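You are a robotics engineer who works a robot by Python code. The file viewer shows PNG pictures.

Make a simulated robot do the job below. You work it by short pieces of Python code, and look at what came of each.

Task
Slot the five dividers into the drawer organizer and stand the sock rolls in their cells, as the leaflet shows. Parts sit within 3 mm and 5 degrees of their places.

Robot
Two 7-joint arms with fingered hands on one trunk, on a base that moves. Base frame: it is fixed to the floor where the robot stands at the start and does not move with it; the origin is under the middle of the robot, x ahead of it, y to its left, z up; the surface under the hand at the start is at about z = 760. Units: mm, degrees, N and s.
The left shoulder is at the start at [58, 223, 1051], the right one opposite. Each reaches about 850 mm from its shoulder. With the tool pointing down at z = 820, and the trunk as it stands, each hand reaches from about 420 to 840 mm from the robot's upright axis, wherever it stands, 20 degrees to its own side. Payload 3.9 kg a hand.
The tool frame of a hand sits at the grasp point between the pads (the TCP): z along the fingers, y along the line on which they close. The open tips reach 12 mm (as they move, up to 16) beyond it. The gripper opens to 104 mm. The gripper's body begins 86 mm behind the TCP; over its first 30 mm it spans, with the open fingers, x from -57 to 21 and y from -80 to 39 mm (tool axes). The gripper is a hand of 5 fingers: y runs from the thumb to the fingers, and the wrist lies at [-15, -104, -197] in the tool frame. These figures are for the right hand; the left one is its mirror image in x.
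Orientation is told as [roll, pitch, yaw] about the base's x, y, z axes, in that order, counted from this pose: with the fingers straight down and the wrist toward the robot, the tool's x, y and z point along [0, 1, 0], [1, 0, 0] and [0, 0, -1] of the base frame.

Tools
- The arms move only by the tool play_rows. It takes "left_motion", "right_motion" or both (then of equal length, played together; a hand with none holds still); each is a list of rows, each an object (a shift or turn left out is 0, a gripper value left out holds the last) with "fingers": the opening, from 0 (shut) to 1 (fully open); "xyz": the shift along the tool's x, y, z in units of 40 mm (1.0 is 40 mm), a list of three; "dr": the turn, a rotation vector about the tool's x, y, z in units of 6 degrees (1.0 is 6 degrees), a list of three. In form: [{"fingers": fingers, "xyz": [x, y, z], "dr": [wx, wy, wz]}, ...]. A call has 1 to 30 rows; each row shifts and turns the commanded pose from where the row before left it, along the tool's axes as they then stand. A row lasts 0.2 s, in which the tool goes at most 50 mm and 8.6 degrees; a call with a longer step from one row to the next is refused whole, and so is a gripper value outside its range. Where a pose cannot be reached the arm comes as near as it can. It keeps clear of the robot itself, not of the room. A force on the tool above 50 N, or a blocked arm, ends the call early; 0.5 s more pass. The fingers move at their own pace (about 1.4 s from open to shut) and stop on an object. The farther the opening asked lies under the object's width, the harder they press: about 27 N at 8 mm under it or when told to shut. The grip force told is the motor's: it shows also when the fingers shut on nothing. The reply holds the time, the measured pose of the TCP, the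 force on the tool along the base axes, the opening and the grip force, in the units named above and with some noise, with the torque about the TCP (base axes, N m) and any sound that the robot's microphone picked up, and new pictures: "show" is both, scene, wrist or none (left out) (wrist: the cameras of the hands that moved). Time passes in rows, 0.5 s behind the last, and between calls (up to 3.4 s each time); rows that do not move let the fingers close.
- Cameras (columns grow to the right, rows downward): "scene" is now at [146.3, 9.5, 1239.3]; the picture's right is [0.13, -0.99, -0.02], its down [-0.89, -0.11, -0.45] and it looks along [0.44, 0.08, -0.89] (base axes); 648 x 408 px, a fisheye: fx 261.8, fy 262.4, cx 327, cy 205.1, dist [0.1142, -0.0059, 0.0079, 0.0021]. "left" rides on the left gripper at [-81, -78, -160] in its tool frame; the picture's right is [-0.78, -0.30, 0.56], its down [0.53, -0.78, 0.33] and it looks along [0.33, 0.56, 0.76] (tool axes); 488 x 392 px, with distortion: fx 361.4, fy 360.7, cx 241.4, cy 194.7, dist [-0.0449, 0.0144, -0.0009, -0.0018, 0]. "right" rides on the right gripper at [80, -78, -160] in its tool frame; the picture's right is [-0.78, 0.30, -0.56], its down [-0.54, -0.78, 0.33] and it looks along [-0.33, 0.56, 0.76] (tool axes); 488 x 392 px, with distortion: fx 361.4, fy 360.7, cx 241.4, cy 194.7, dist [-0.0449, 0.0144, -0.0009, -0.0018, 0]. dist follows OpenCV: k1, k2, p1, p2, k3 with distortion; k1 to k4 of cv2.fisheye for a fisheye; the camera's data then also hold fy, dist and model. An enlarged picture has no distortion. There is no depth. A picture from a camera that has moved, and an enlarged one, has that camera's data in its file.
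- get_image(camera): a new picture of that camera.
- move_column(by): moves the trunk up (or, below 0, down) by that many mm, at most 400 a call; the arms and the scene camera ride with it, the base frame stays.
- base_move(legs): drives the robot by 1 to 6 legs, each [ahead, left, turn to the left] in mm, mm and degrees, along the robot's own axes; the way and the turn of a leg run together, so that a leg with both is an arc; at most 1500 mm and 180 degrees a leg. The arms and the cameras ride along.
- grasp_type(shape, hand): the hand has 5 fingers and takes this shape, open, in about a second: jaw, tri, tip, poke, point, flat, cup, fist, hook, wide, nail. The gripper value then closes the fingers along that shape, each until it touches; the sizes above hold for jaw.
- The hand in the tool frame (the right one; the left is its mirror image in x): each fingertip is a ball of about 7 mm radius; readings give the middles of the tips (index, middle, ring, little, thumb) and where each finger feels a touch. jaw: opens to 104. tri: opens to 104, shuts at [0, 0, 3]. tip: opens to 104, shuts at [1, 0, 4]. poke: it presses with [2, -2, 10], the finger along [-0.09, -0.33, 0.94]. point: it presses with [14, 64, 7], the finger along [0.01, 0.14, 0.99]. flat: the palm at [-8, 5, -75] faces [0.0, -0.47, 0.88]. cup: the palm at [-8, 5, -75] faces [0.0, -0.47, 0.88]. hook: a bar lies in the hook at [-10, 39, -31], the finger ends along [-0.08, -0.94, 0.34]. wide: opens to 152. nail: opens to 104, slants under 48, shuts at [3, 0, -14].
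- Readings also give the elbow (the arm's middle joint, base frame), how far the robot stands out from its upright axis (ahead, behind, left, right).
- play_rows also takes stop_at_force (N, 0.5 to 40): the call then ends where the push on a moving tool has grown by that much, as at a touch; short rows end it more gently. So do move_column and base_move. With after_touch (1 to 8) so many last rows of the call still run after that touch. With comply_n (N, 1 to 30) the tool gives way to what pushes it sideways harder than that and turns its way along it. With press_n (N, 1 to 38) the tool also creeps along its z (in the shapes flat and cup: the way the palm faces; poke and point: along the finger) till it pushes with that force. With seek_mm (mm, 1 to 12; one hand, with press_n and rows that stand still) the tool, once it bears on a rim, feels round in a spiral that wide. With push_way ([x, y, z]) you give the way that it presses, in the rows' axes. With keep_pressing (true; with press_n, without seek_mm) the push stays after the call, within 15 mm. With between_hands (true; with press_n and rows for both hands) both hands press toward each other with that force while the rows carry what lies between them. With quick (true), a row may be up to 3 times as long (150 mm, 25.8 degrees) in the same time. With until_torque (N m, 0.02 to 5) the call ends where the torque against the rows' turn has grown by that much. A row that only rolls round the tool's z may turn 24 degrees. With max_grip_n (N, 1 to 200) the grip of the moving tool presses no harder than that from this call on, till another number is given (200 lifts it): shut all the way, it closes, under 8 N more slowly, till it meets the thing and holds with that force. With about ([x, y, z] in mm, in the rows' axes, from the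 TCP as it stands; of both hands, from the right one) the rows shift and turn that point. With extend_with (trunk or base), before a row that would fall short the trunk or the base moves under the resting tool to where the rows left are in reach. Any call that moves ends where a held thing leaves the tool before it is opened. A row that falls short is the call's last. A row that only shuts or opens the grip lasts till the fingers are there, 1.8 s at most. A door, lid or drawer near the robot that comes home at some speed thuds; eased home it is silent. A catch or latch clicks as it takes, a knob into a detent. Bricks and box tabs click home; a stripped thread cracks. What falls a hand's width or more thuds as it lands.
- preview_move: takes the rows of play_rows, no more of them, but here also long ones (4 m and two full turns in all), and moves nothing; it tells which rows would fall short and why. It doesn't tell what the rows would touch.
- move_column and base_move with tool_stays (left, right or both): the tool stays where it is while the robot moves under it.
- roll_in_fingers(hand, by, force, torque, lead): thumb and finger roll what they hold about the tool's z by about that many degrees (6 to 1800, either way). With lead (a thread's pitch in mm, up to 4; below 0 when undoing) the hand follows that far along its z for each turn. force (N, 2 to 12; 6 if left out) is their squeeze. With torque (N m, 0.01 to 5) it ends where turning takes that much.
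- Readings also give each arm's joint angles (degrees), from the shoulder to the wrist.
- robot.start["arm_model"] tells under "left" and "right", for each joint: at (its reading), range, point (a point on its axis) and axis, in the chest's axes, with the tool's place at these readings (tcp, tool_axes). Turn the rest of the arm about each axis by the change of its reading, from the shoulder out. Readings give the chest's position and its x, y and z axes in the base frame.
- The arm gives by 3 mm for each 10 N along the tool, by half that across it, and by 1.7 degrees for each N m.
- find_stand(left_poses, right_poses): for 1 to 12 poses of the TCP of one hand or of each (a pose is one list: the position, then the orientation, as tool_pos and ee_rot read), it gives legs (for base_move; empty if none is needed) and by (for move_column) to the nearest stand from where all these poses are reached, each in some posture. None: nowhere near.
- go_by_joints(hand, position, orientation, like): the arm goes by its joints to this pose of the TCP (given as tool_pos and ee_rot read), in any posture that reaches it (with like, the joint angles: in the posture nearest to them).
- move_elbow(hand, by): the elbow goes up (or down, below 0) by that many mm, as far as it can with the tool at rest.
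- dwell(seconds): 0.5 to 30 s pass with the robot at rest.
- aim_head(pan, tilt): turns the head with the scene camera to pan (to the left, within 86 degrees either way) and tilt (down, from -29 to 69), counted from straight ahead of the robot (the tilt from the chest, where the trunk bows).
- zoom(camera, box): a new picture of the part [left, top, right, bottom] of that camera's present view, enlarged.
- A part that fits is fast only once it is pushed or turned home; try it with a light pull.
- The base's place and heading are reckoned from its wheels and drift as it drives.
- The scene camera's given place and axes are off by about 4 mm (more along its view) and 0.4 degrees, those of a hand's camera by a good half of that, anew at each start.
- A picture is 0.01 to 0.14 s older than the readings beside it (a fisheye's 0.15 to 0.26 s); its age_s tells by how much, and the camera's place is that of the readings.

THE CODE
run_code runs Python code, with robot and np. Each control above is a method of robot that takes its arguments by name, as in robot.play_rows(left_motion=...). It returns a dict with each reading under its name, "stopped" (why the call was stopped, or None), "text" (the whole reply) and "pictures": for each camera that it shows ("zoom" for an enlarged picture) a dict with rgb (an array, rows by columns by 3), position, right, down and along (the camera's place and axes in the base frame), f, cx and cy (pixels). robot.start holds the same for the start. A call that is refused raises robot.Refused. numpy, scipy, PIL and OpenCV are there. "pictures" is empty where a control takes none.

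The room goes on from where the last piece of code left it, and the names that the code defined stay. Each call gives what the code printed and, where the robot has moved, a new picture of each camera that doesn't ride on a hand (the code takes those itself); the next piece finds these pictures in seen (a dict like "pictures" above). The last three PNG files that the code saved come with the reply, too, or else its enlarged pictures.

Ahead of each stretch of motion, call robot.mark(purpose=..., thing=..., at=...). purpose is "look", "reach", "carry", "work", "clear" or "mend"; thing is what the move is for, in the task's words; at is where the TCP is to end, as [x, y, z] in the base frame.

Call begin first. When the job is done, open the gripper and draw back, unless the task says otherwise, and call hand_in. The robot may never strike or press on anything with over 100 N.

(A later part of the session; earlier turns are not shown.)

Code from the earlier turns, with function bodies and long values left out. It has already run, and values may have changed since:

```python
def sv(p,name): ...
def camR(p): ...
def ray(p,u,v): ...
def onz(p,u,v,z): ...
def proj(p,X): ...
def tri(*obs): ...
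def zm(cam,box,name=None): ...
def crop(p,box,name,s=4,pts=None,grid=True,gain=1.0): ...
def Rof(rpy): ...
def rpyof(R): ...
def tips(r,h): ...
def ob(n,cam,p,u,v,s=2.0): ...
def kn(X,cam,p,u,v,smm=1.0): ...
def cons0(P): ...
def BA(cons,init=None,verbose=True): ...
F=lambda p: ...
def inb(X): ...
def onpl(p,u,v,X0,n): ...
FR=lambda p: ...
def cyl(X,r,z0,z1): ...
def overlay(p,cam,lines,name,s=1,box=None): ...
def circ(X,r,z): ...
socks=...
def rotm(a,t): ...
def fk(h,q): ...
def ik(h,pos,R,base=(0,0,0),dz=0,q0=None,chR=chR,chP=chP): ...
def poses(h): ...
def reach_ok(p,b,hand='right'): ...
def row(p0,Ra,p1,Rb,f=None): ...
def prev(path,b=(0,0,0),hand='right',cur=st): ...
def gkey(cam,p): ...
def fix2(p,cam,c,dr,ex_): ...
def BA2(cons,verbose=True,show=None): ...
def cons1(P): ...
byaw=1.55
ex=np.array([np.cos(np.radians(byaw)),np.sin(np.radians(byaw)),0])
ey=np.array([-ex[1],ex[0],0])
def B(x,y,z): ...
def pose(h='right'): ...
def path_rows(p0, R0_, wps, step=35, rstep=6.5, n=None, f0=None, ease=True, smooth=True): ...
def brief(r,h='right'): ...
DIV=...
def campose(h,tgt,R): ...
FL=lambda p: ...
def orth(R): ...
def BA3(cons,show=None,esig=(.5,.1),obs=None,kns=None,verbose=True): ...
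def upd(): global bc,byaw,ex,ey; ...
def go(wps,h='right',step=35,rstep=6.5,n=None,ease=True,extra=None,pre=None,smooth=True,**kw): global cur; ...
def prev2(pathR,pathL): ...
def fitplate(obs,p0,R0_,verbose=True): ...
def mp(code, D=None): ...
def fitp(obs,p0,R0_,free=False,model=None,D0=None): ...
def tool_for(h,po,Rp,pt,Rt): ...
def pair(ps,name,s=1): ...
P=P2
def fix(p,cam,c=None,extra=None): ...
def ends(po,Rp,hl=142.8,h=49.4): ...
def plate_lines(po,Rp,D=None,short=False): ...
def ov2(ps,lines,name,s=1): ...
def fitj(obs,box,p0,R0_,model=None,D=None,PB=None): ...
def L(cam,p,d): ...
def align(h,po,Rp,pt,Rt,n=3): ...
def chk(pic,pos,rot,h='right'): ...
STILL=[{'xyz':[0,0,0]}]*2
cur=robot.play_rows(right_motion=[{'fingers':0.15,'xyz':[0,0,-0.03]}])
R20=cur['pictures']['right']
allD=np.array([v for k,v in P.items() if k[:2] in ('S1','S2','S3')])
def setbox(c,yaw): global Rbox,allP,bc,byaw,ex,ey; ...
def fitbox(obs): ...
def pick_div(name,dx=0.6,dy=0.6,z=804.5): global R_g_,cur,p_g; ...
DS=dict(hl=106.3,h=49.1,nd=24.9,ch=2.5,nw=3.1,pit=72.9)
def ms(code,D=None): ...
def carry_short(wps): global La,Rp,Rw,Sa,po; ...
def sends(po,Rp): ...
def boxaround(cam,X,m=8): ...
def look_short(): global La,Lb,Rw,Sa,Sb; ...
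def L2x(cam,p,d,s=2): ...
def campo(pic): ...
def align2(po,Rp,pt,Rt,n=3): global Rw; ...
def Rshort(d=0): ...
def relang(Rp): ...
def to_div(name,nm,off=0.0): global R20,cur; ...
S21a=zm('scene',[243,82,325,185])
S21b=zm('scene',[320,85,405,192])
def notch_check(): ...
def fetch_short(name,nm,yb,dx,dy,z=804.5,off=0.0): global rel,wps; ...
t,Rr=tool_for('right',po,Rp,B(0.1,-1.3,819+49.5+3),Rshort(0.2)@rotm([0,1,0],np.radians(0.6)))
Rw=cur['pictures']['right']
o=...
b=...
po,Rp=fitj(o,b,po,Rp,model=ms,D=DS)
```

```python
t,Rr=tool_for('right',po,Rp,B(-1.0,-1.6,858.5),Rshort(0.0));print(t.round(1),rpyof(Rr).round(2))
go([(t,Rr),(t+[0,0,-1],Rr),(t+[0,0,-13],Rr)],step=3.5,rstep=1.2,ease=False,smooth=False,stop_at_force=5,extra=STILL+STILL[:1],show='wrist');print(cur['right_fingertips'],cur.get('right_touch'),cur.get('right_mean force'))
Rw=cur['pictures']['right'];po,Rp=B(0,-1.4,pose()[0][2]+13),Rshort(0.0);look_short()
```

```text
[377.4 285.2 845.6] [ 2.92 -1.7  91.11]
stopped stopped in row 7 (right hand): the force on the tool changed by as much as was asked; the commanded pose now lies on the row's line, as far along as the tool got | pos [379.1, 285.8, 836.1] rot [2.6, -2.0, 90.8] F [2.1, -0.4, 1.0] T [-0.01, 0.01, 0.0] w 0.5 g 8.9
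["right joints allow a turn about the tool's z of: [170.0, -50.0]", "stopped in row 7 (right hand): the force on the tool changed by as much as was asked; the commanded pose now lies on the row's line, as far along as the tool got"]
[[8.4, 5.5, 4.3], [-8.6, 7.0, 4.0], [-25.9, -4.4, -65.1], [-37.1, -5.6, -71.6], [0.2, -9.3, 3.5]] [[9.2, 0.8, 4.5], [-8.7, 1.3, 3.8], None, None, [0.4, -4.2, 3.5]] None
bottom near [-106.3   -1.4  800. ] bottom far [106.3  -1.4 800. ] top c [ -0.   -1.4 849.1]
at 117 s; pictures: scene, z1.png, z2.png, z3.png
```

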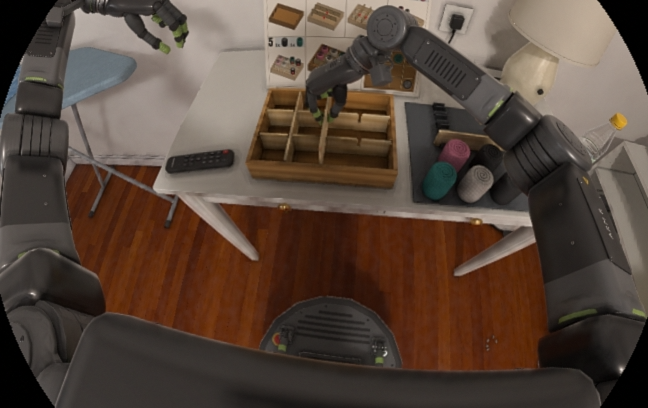

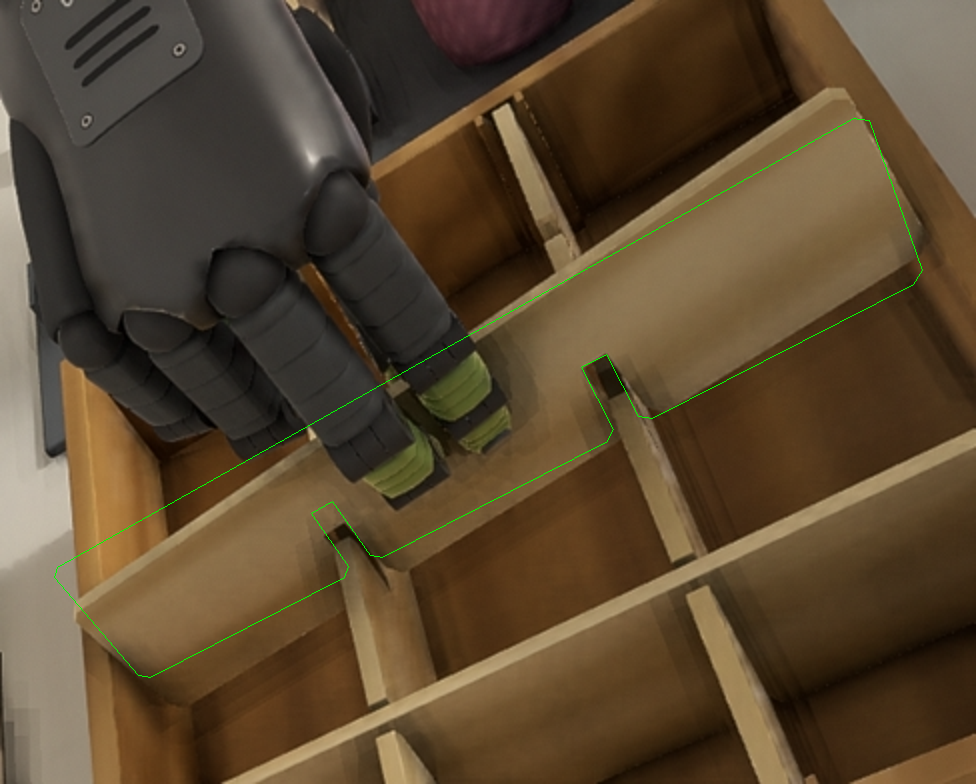

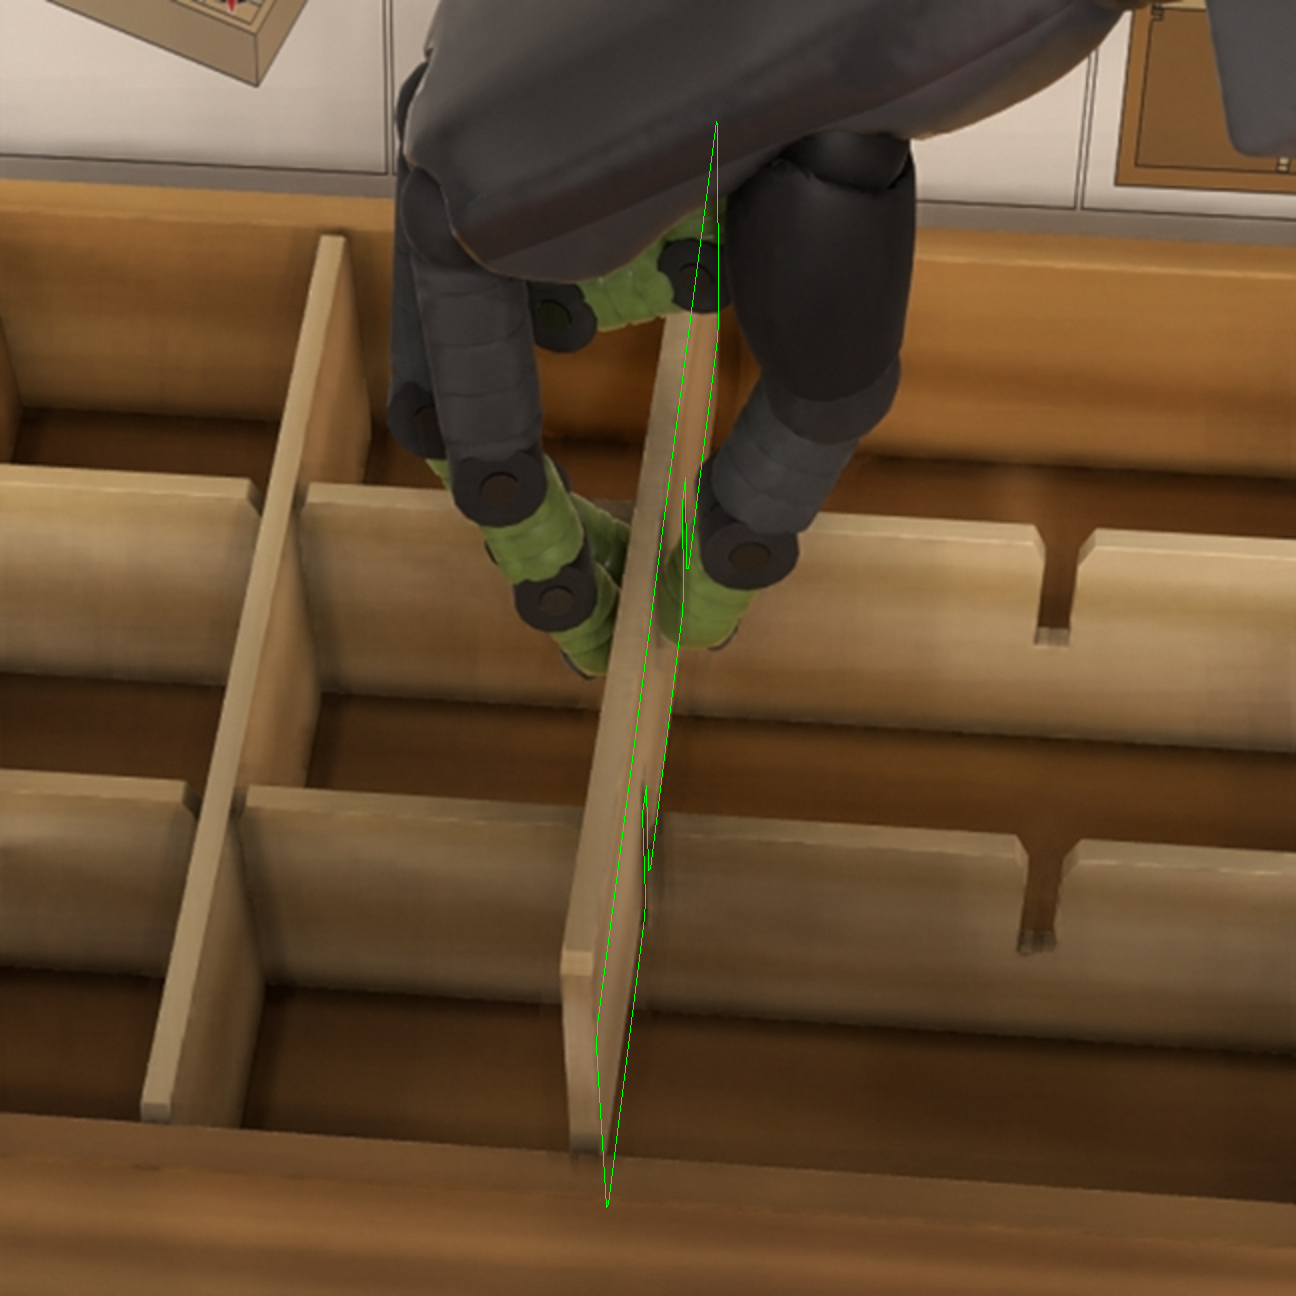

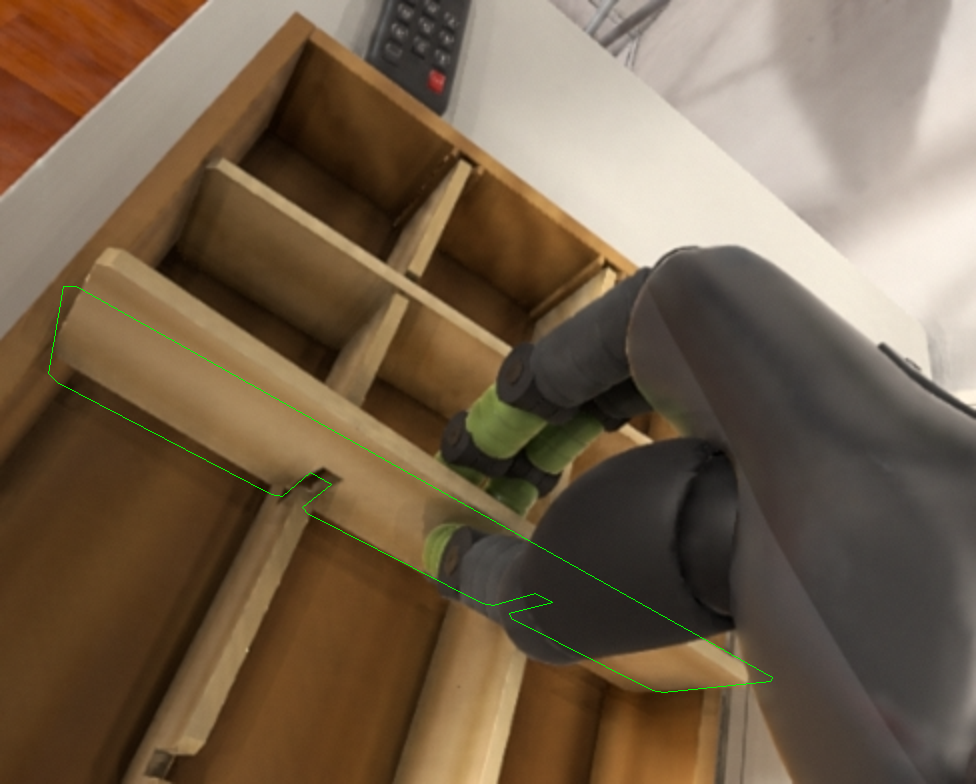

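```python
robot.mark(purpose='mend',thing='second short divider, cocked in its notches',at=[307,283,845])
cur=robot.play_rows(right_motion=[{'fingers':0.16}]+STILL,show='wrist');brief(cur);print(cur.get('right_touch'))
Rw=cur['pictures']['right'];look_short()
```

```text
stopped None | pos [378.7, 285.8, 835.7] rot [2.6, -2.0, 90.8] F [0.0, -0.2, -1.1] T [0.01, 0.02, 0.01] w 16.6 g 0.0
["right joints allow a turn about the tool's z of: [170.0, -50.0]"]
None
bottom near [-106.3   -1.4  800. ] bottom far [106.3  -1.4 800. ] top c [ -0.   -1.4 849.1]
at 119 s; pictures: scene, z1.png, z2.png, z3.png
```

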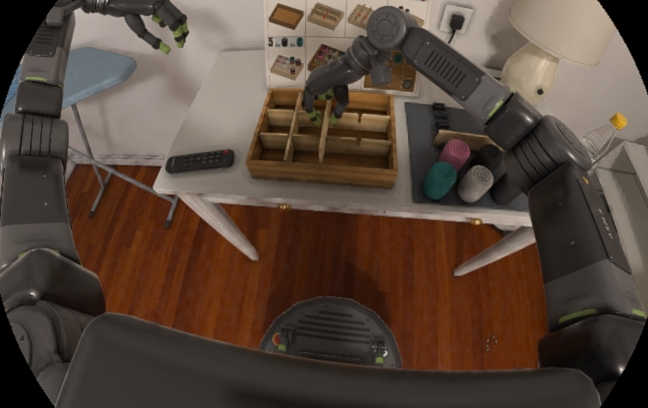

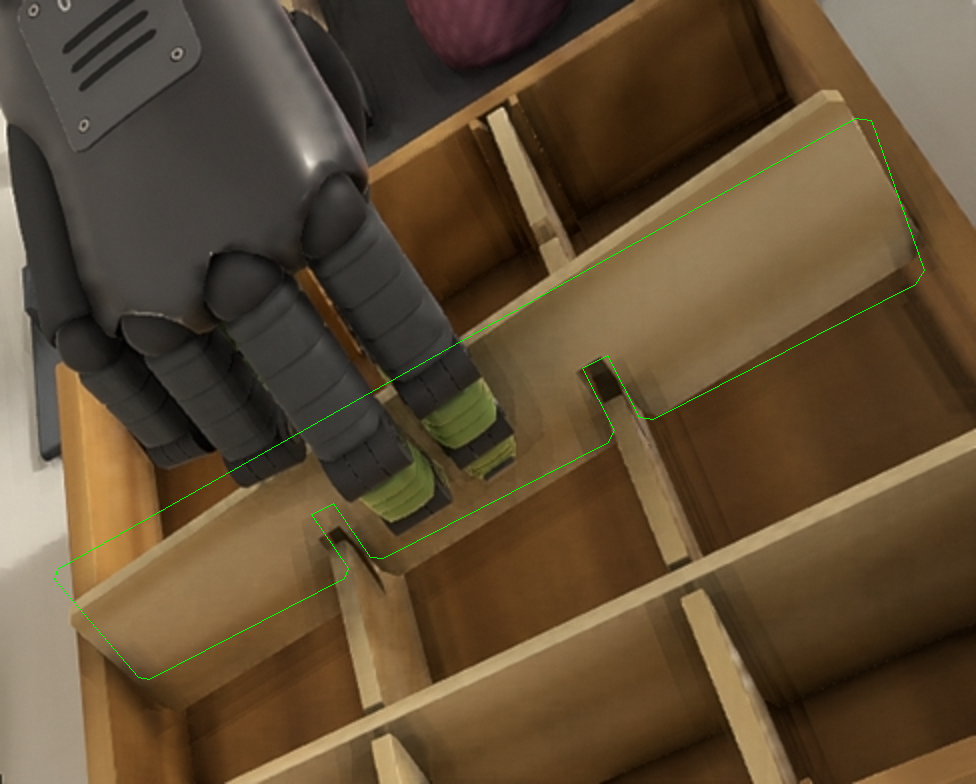

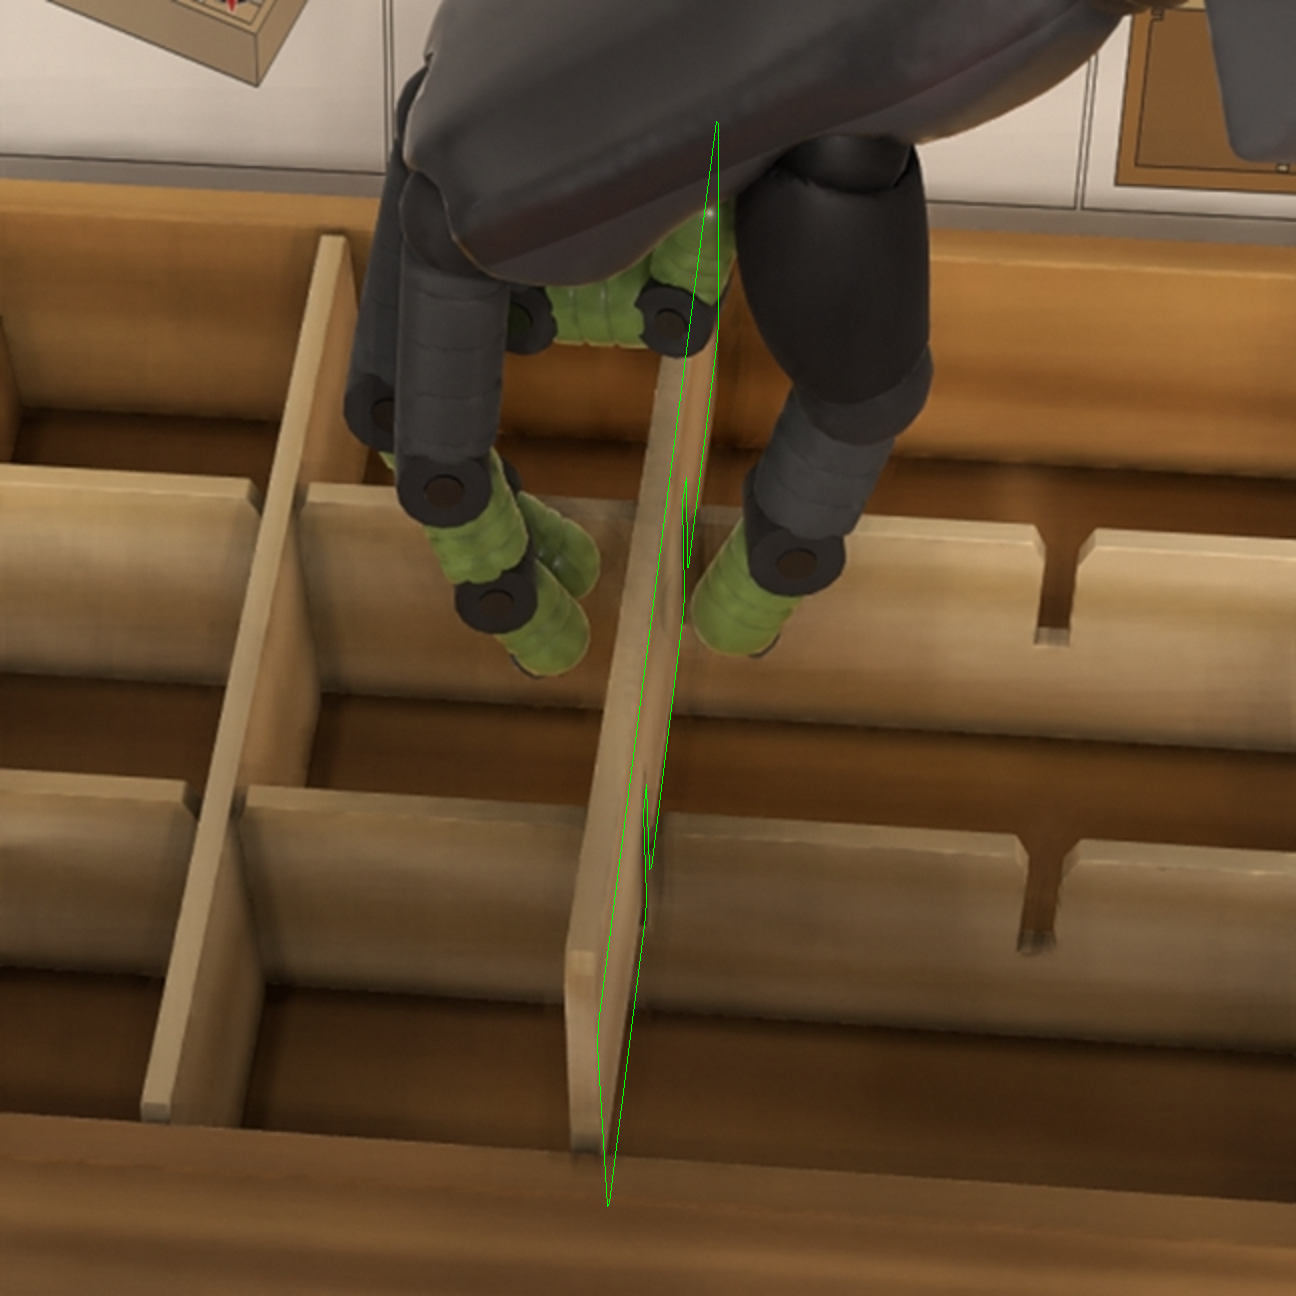

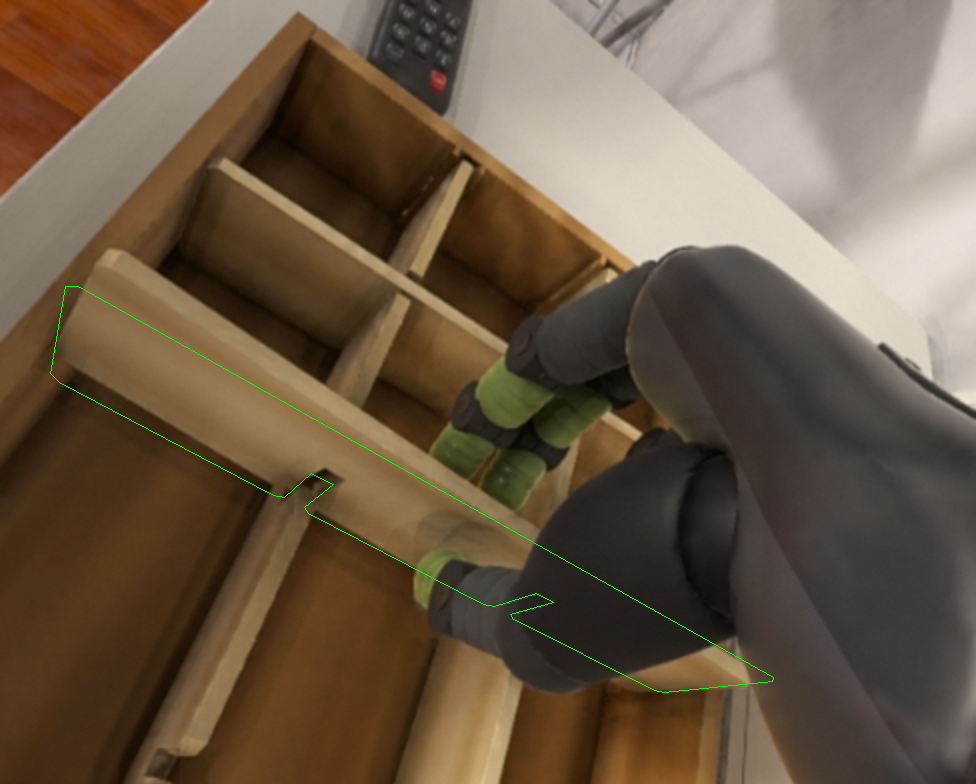

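```python
o=L2x('scene',Sa,dict(nTl=(595,952),fTl=(566,951),nUl=(595,976)))\
 +L2x('left',La,dict(nTl=(821,90),fTl=(824,101),fUl=(840,102),fb1l=(607,360),fb1r=(583,374),fb2l=(338,526),fb2r=(320,537),ft2l=(404,575),fBr=(185,708),fUr=(72,622)))\
 +L2x('right',Rw,dict(fTl=(122,250),nTl=(113,265),nb1l=(325,467),nb1r=(345,479)))
b=L2x('scene',Sa,dict(nf3l=(1035,524),nf3r=(1096,528),nn3l=(1016,835),nn3r=(1081,840),nf1l=(248,478),nf1r=(309,482),nn1l=(183,781),nn1r=(249,786)))+L2x('left',La,dict(gRn1=(471,124),gRn0=(509,100),boxFR=(56,366),boxFRi=(81,365)))+L2x('right',Rw,dict(boxNL=(299,12),boxNLi=(308,42)))
po,Rp=fitj(o,b,po,Rp,model=ms,D=DS);sends(po,Rp);relang(Rp)
gq=po+Rp@[0,72,-11];print(inb(gq));Rq=Rof([0,0,byaw+90])
print(prev2([(gq,Rq),(gq+[0,0,-42],Rq)],[None,None]).split('\n')[0])
```

```text
origin [381.8 282.4 848. ] rpy [ 6.95 -1.76 90.52] rms mm 0.52 [('left', 'fb1l', -1.4), ('left', 'fb1r', -1.5)]
{'left': [0.3, -0.14, 0.26, 0.04, -0.12, 0.03], 'right': [-0.27, -0.66, 0.07, 0.06, 0.1, -0.02], 'scene': [-0.05, 0.21, -0.12, -0.05, 0.01, -0.03]}
bottom near [-1.079e+02  8.000e-01  8.121e+02] bottom far [103.1  -2.1 786.4] top c [  3.5  -2.2 848. ]
rel [ 6.95 -1.76 -1.  ]
[-69.3  -0.9 845.8]
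every row is in reach
at 119 s; pictures: scene
```

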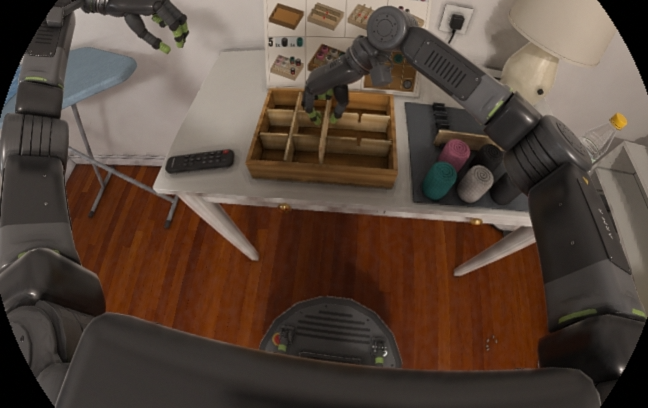

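```python
t0_=B(-69.3,0.8,845.5);Rq0=Rof([2.6,-1.0,byaw+89.5]);Rq1=Rof([-2.5,-0.5,byaw+90])
go([(t0_,Rq0)],step=20,extra=[{'xyz':[0,0,0]},{'fingers':0.0}],max_grip_n=10);tt=cur.get('right_touch');print(cur['right_fingertips'],tt)
if tt and tt[4] and (tt[0] or tt[1]):
    p,R=pose()
    go([(p-ex*2.2-ey*0.4+[0,0,-17],Rq1),(p-ex*2.4-ey*0.6+[0,0,-42],Rq1)],step=3.5,rstep=1.5,ease=False,smooth=False,stop_at_force=9,extra=STILL,show='wrist');print(cur['right_fingertips'],cur.get('right_touch'))
Rw=robot.get_image(camera='right')['pictures']['right'];cur['pictures']['right']=Rw;po,Rp=B(0,-1.4,818.6),Rshort(0);look_short()
```

```text
stopped None | pos [308.9, 285.0, 845.9] rot [2.4, -0.9, 91.0] F [0.0, -1.4, 0.4] T [0.0, -0.01, -0.01] w 2.7 g 9.6
["right joints allow a turn about the tool's z of: [200.0, -110.0]"]
[[7.8, 6.1, 4.0], [-8.9, 6.8, 4.1], [-25.0, -7.1, -58.1], [-35.3, -7.9, -63.6], [-0.3, -9.5, 2.7]] [[7.7, 0.9, 2.6], [-9.0, 0.8, 4.3], None, None, [0.2, -3.8, 2.7]]
stopped None | pos [305.6, 282.4, 805.7] rot [-2.4, -0.9, 91.6] F [0.1, -0.6, 7.1] T [0.01, -0.01, 0.0] w 1.5 g 10.2
["right joints allow a turn about the tool's z of: [190.0, -140.0]"]
[[8.6, 6.5, 3.6], [-8.9, 6.8, 4.1], [-24.8, -4.8, -66.2], [-37.4, -5.4, -70.7], [-1.3, -8.4, 2.9]] [[8.8, 0.8, 2.7], [-9.4, 0.3, 4.4], None, None, [0.1, -4.1, 2.6]]
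bottom near [-106.3   -1.4  769.5] bottom far [106.3  -1.4 769.5] top c [ -0.   -1.4 818.6]
at 124 s; pictures: scene, z1.png, z2.png, z3.png
```

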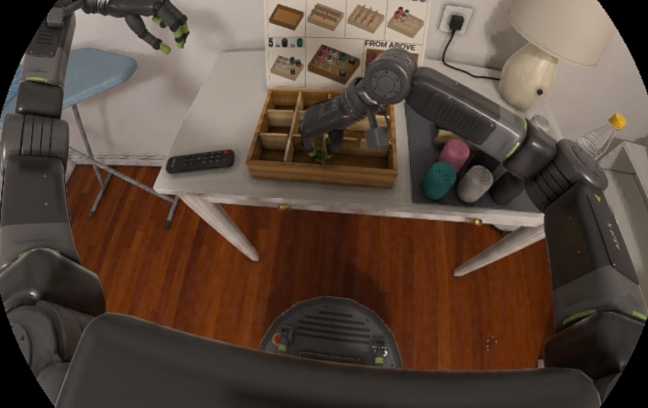

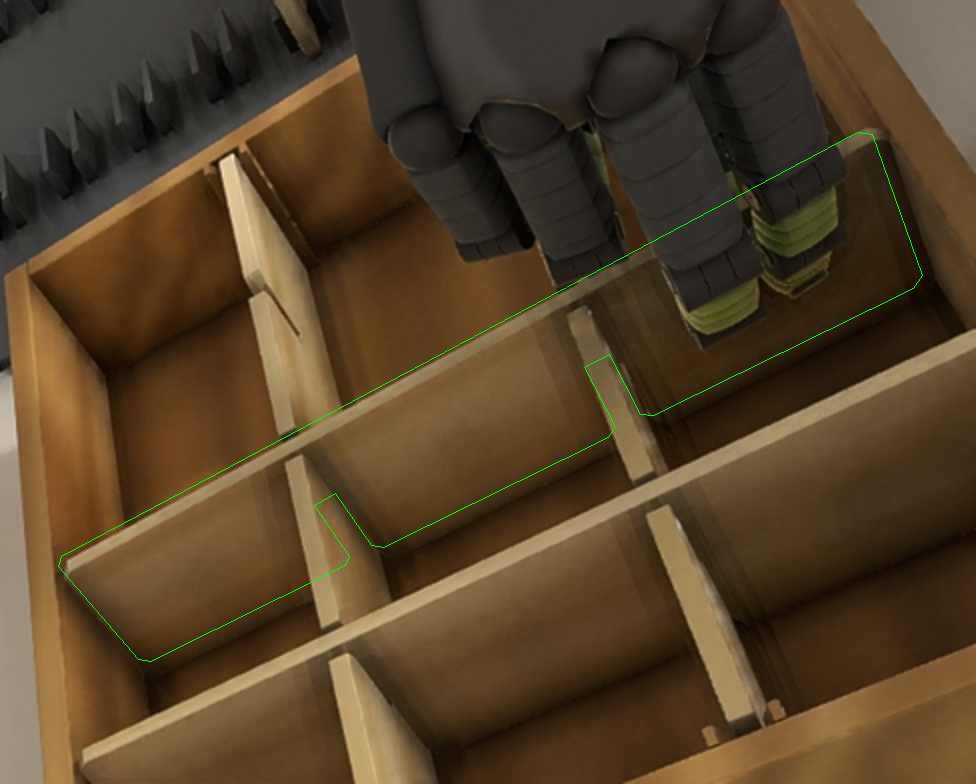

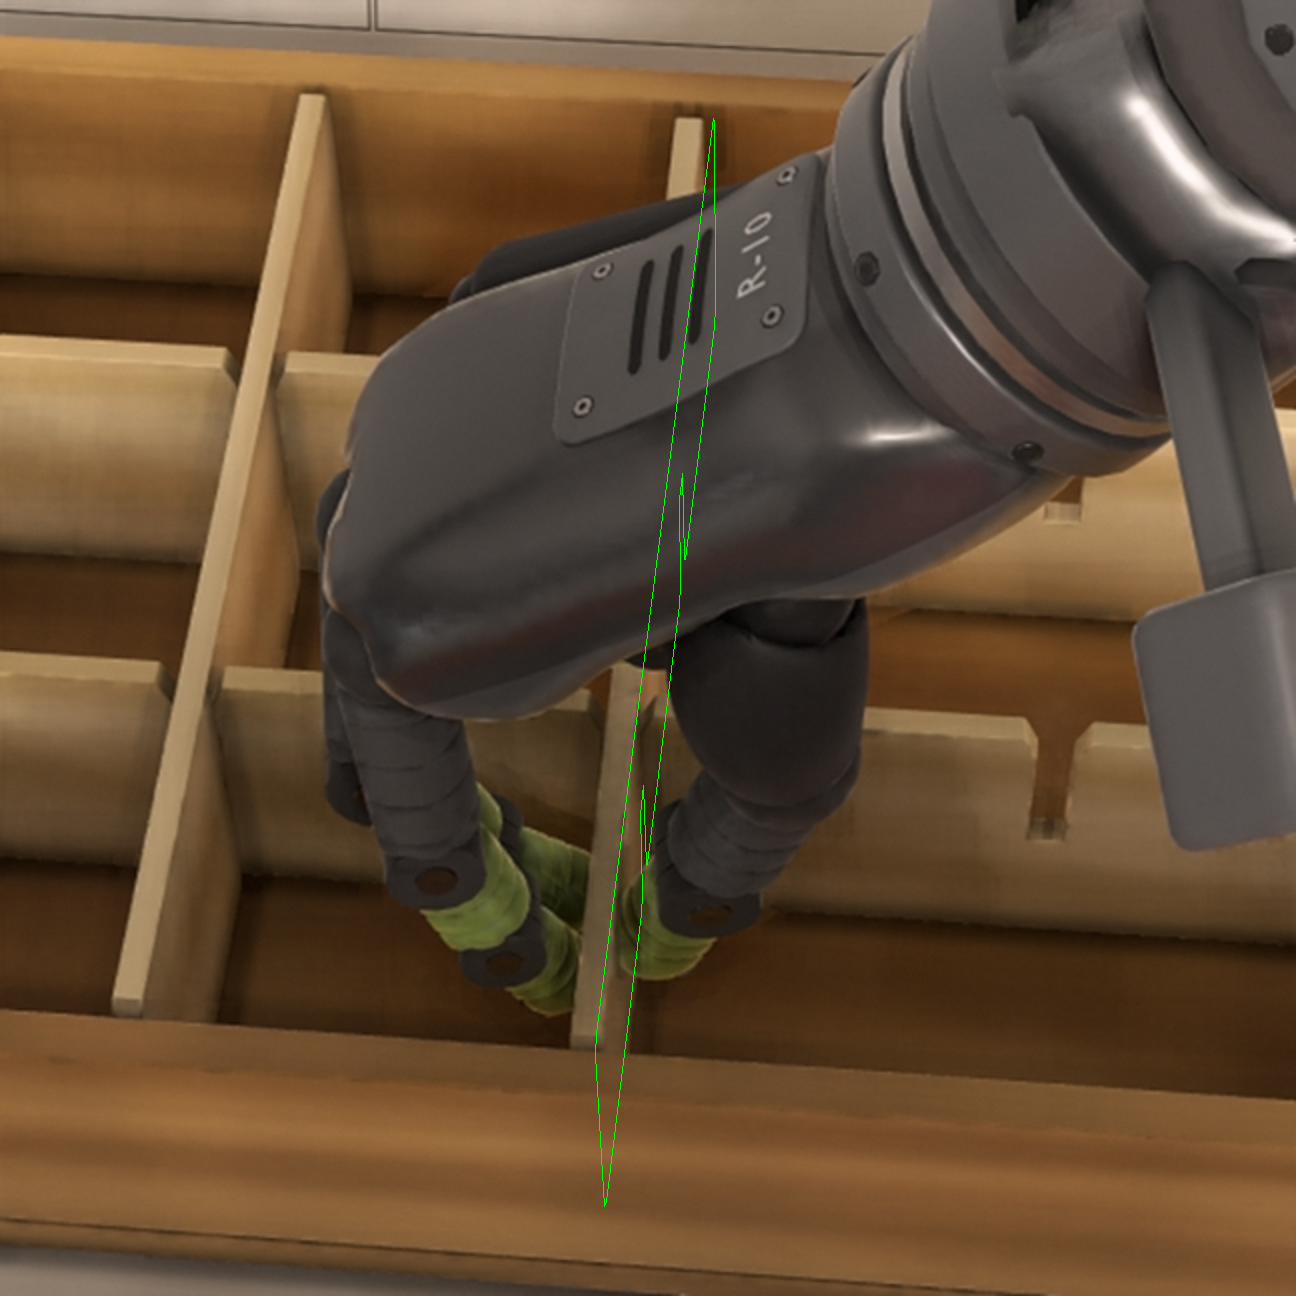

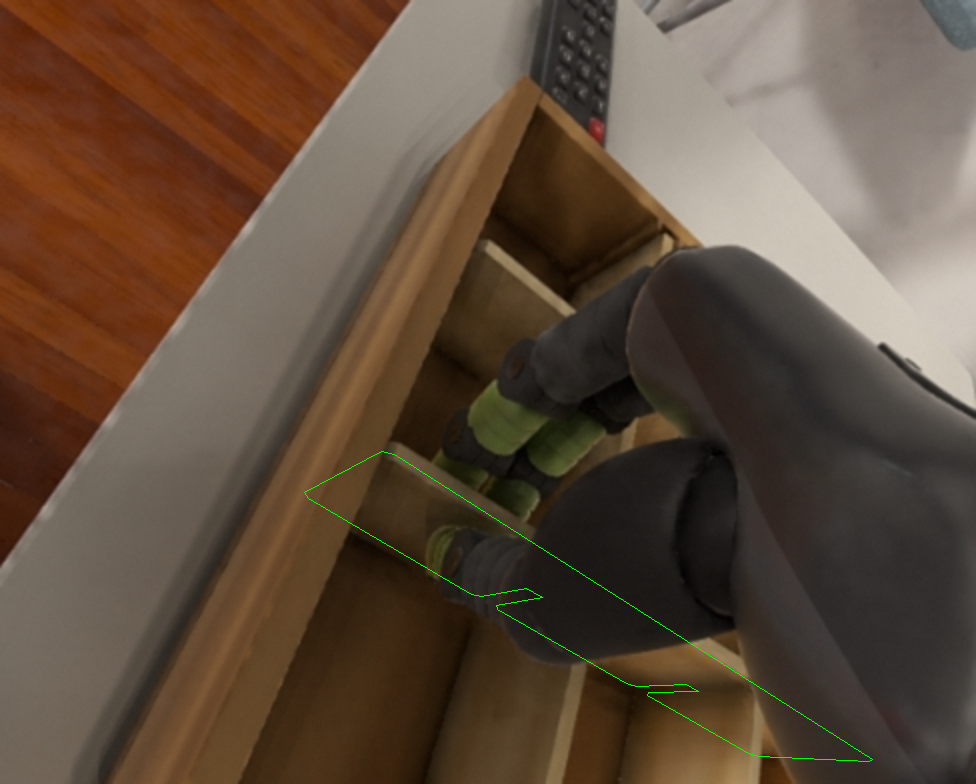

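```python
print({k:P[k].round(1).tolist() for k in socks})
def to_div2(name,nm):
    global cur,R20
    p,R=pose();g=DIV[name]+ex*1.3+ey*1.0;g[2]=805;Rg=Rof([0,0,1.75])
    robot.mark(purpose='clear',thing='seated short divider',at=[float(p[0]),float(p[1]),860])
    cur=robot.play_rows(right_motion=[{'fingers':0.15,'xyz':[0,0,-0.04]}])
    robot.mark(purpose='reach',thing=nm,at=[float(x) for x in g])
    p,R=pose()
    go([(p+[0,0,30],R,0.15),(p+[15,-40,70],Rof([0,0,78]),0.125),([g[0]-12,30,895],Rof([0,0,18]),0.125),([g[0],g[1]+4,872],Rg,0.125),([g[0],g[1],836],Rg,0.125)],step=38,extra=STILL,show='wrist')
    R20=cur['pictures']['right'];chk(R20,cur['right_tool_pos'],cur['right_ee_rot']);print('goal',g.round(1))
    crop(R20,[0,130,400,392],'z2.png',s=3,pts=proj(FR(R20),allD))
to_div2('S1','third short divider')
S21a=zm('scene',[243,82,325,185]);S21b=zm('scene',[320,85,405,192]);pair([(S21a,'scene'),(S21b,'scene')],'z1.png');zm('scene',[425,85,525,185],'z3.png');
```

```text
{'pinkA': [335.1, 1.3, 839.0], 'blackA': [338.7, -78.6, 838.6], 'teal': [271.5, 39.8, 838.9], 'greyA': [274.7, -40.3, 837.6], 'blackB': [276.5, -120.4, 838.0], 'pinkB': [336.6, -268.5, 831.0], 'greyB': [478.9, -263.6, 833.5]}
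stopped None | pos [398.4, -74.3, 838.0] rot [-0.2, 0.1, 1.7] F [0.7, -0.3, -0.6] T [-0.01, 0.03, -0.03] w 11.9 g 0.1
["right joints allow a turn about the tool's z of: [150.0, -180.0]"]
[  79.2  -77.9 -160.7] [-0.333  0.558  0.76 ] [-0.776  0.296 -0.557]
goal [401.9 -75.2 805. ]
at 130 s; pictures: scene, z2.png, z1.png, z3.png
```

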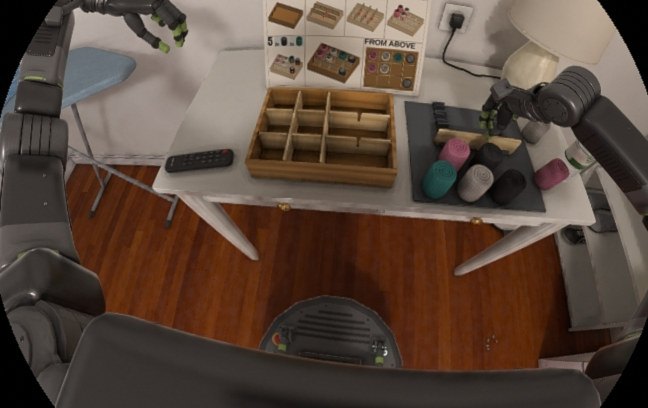

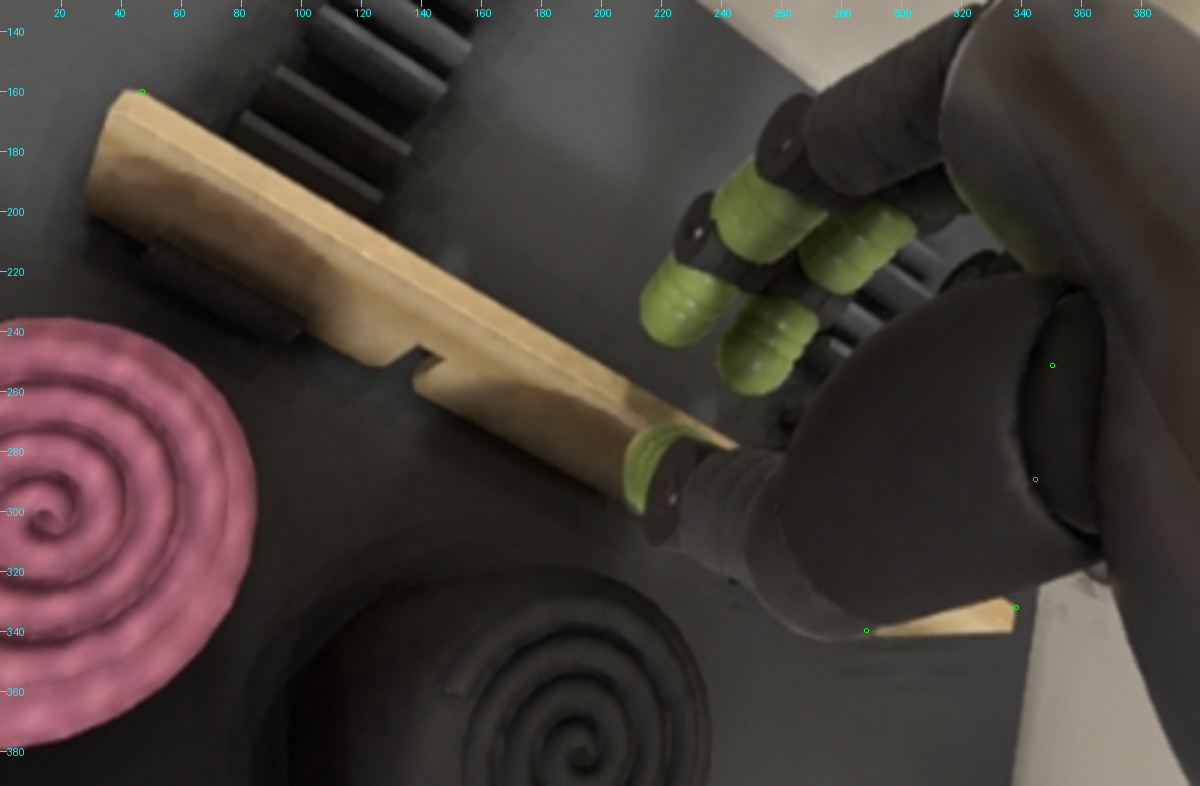

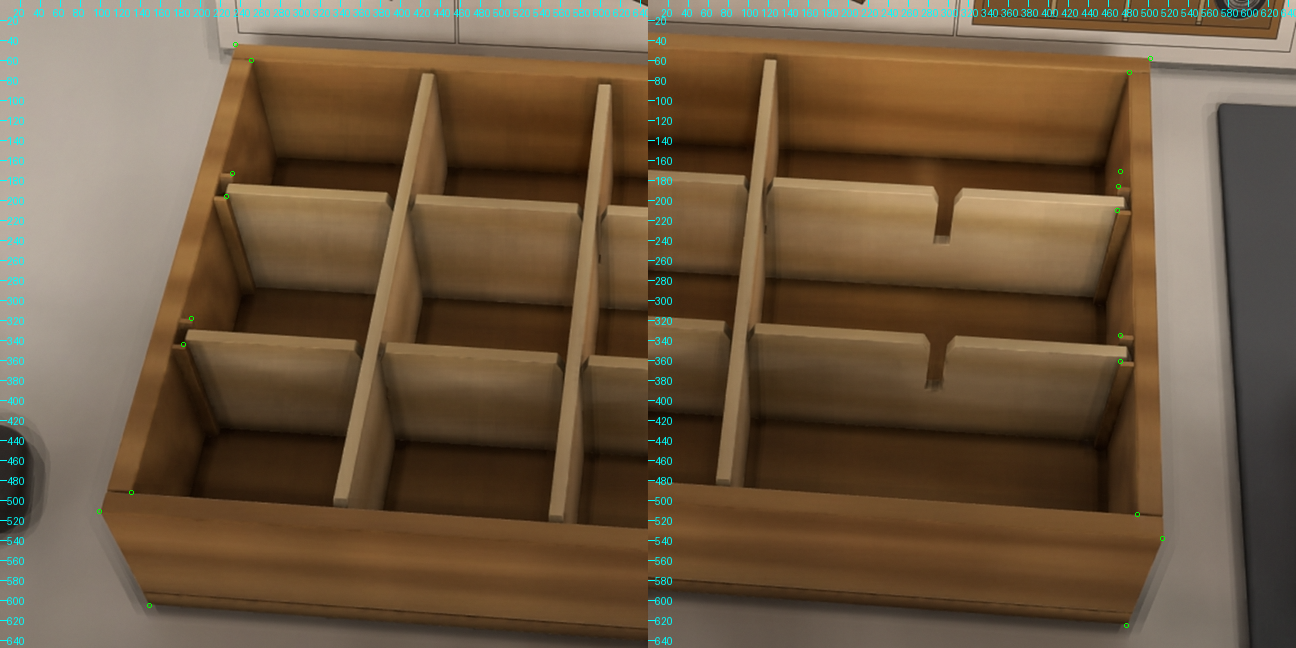

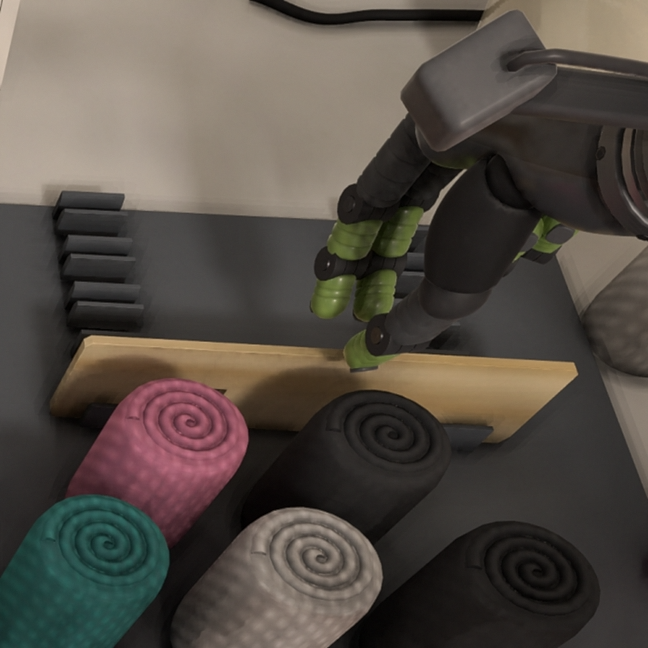

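```python
fetch_short('S1','third short divider into the right notches',-74.4,3.6,0.0,z=805.5)
```

```text
stopped None | pos [406.4, -74.0, 805.1] rot [-0.2, 0.1, 1.7] F [0.2, -0.2, 0.2] T [0.01, -0.01, -0.01] w 11.9 g 0.0
["right joints allow a turn about the tool's z of: [150.0, -180.0]"]
None
stopped None | pos [406.3, -74.0, 805.0] rot [-0.2, 0.1, 1.7] F [-1.2, 0.3, 0.7] T [-0.08, 0.01, 0.04] w 0.0 g 9.2
["right joints allow a turn about the tool's z of: [150.0, -180.0]"]
[[9.1, 5.8, 3.7], [-8.8, 7.0, 3.5], [-24.5, -7.5, -61.4], [-36.0, -8.0, -68.6], [-0.2, -9.1, 3.7]] [[8.7, 1.9, 4.1], [-8.9, 2.9, 2.6], None, None, [0.3, -3.1, 3.9]]
22 every row is in reach
stopped None | pos [380.9, 212.2, 865.7] rot [-0.2, -0.2, 91.5] F [0.1, -0.2, -1.0] T [-0.03, 0.0, -0.01] w 0.0 g 9.2
["right joints allow a turn about the tool's z of: [220.0, -70.0]"]
[[8.4, 6.4, 5.6], [-8.8, 7.0, 3.5], [-25.2, -3.6, -65.5], [-37.1, -4.3, -71.2], [-0.2, -9.1, 3.7]] [[9.3, 1.9, 4.1], [-8.8, 1.8, 2.7], None, None, [0.1, -3.2, 2.2]] [194.1, -116.2, 1001.7]
bottom near [-103.5  -78.   827.5] bottom far [109.1 -77.9 827.5] top c [  2.8 -78.2 876.6]
at 139 s; pictures: scene, z1.png, z2.png, z3.png
```

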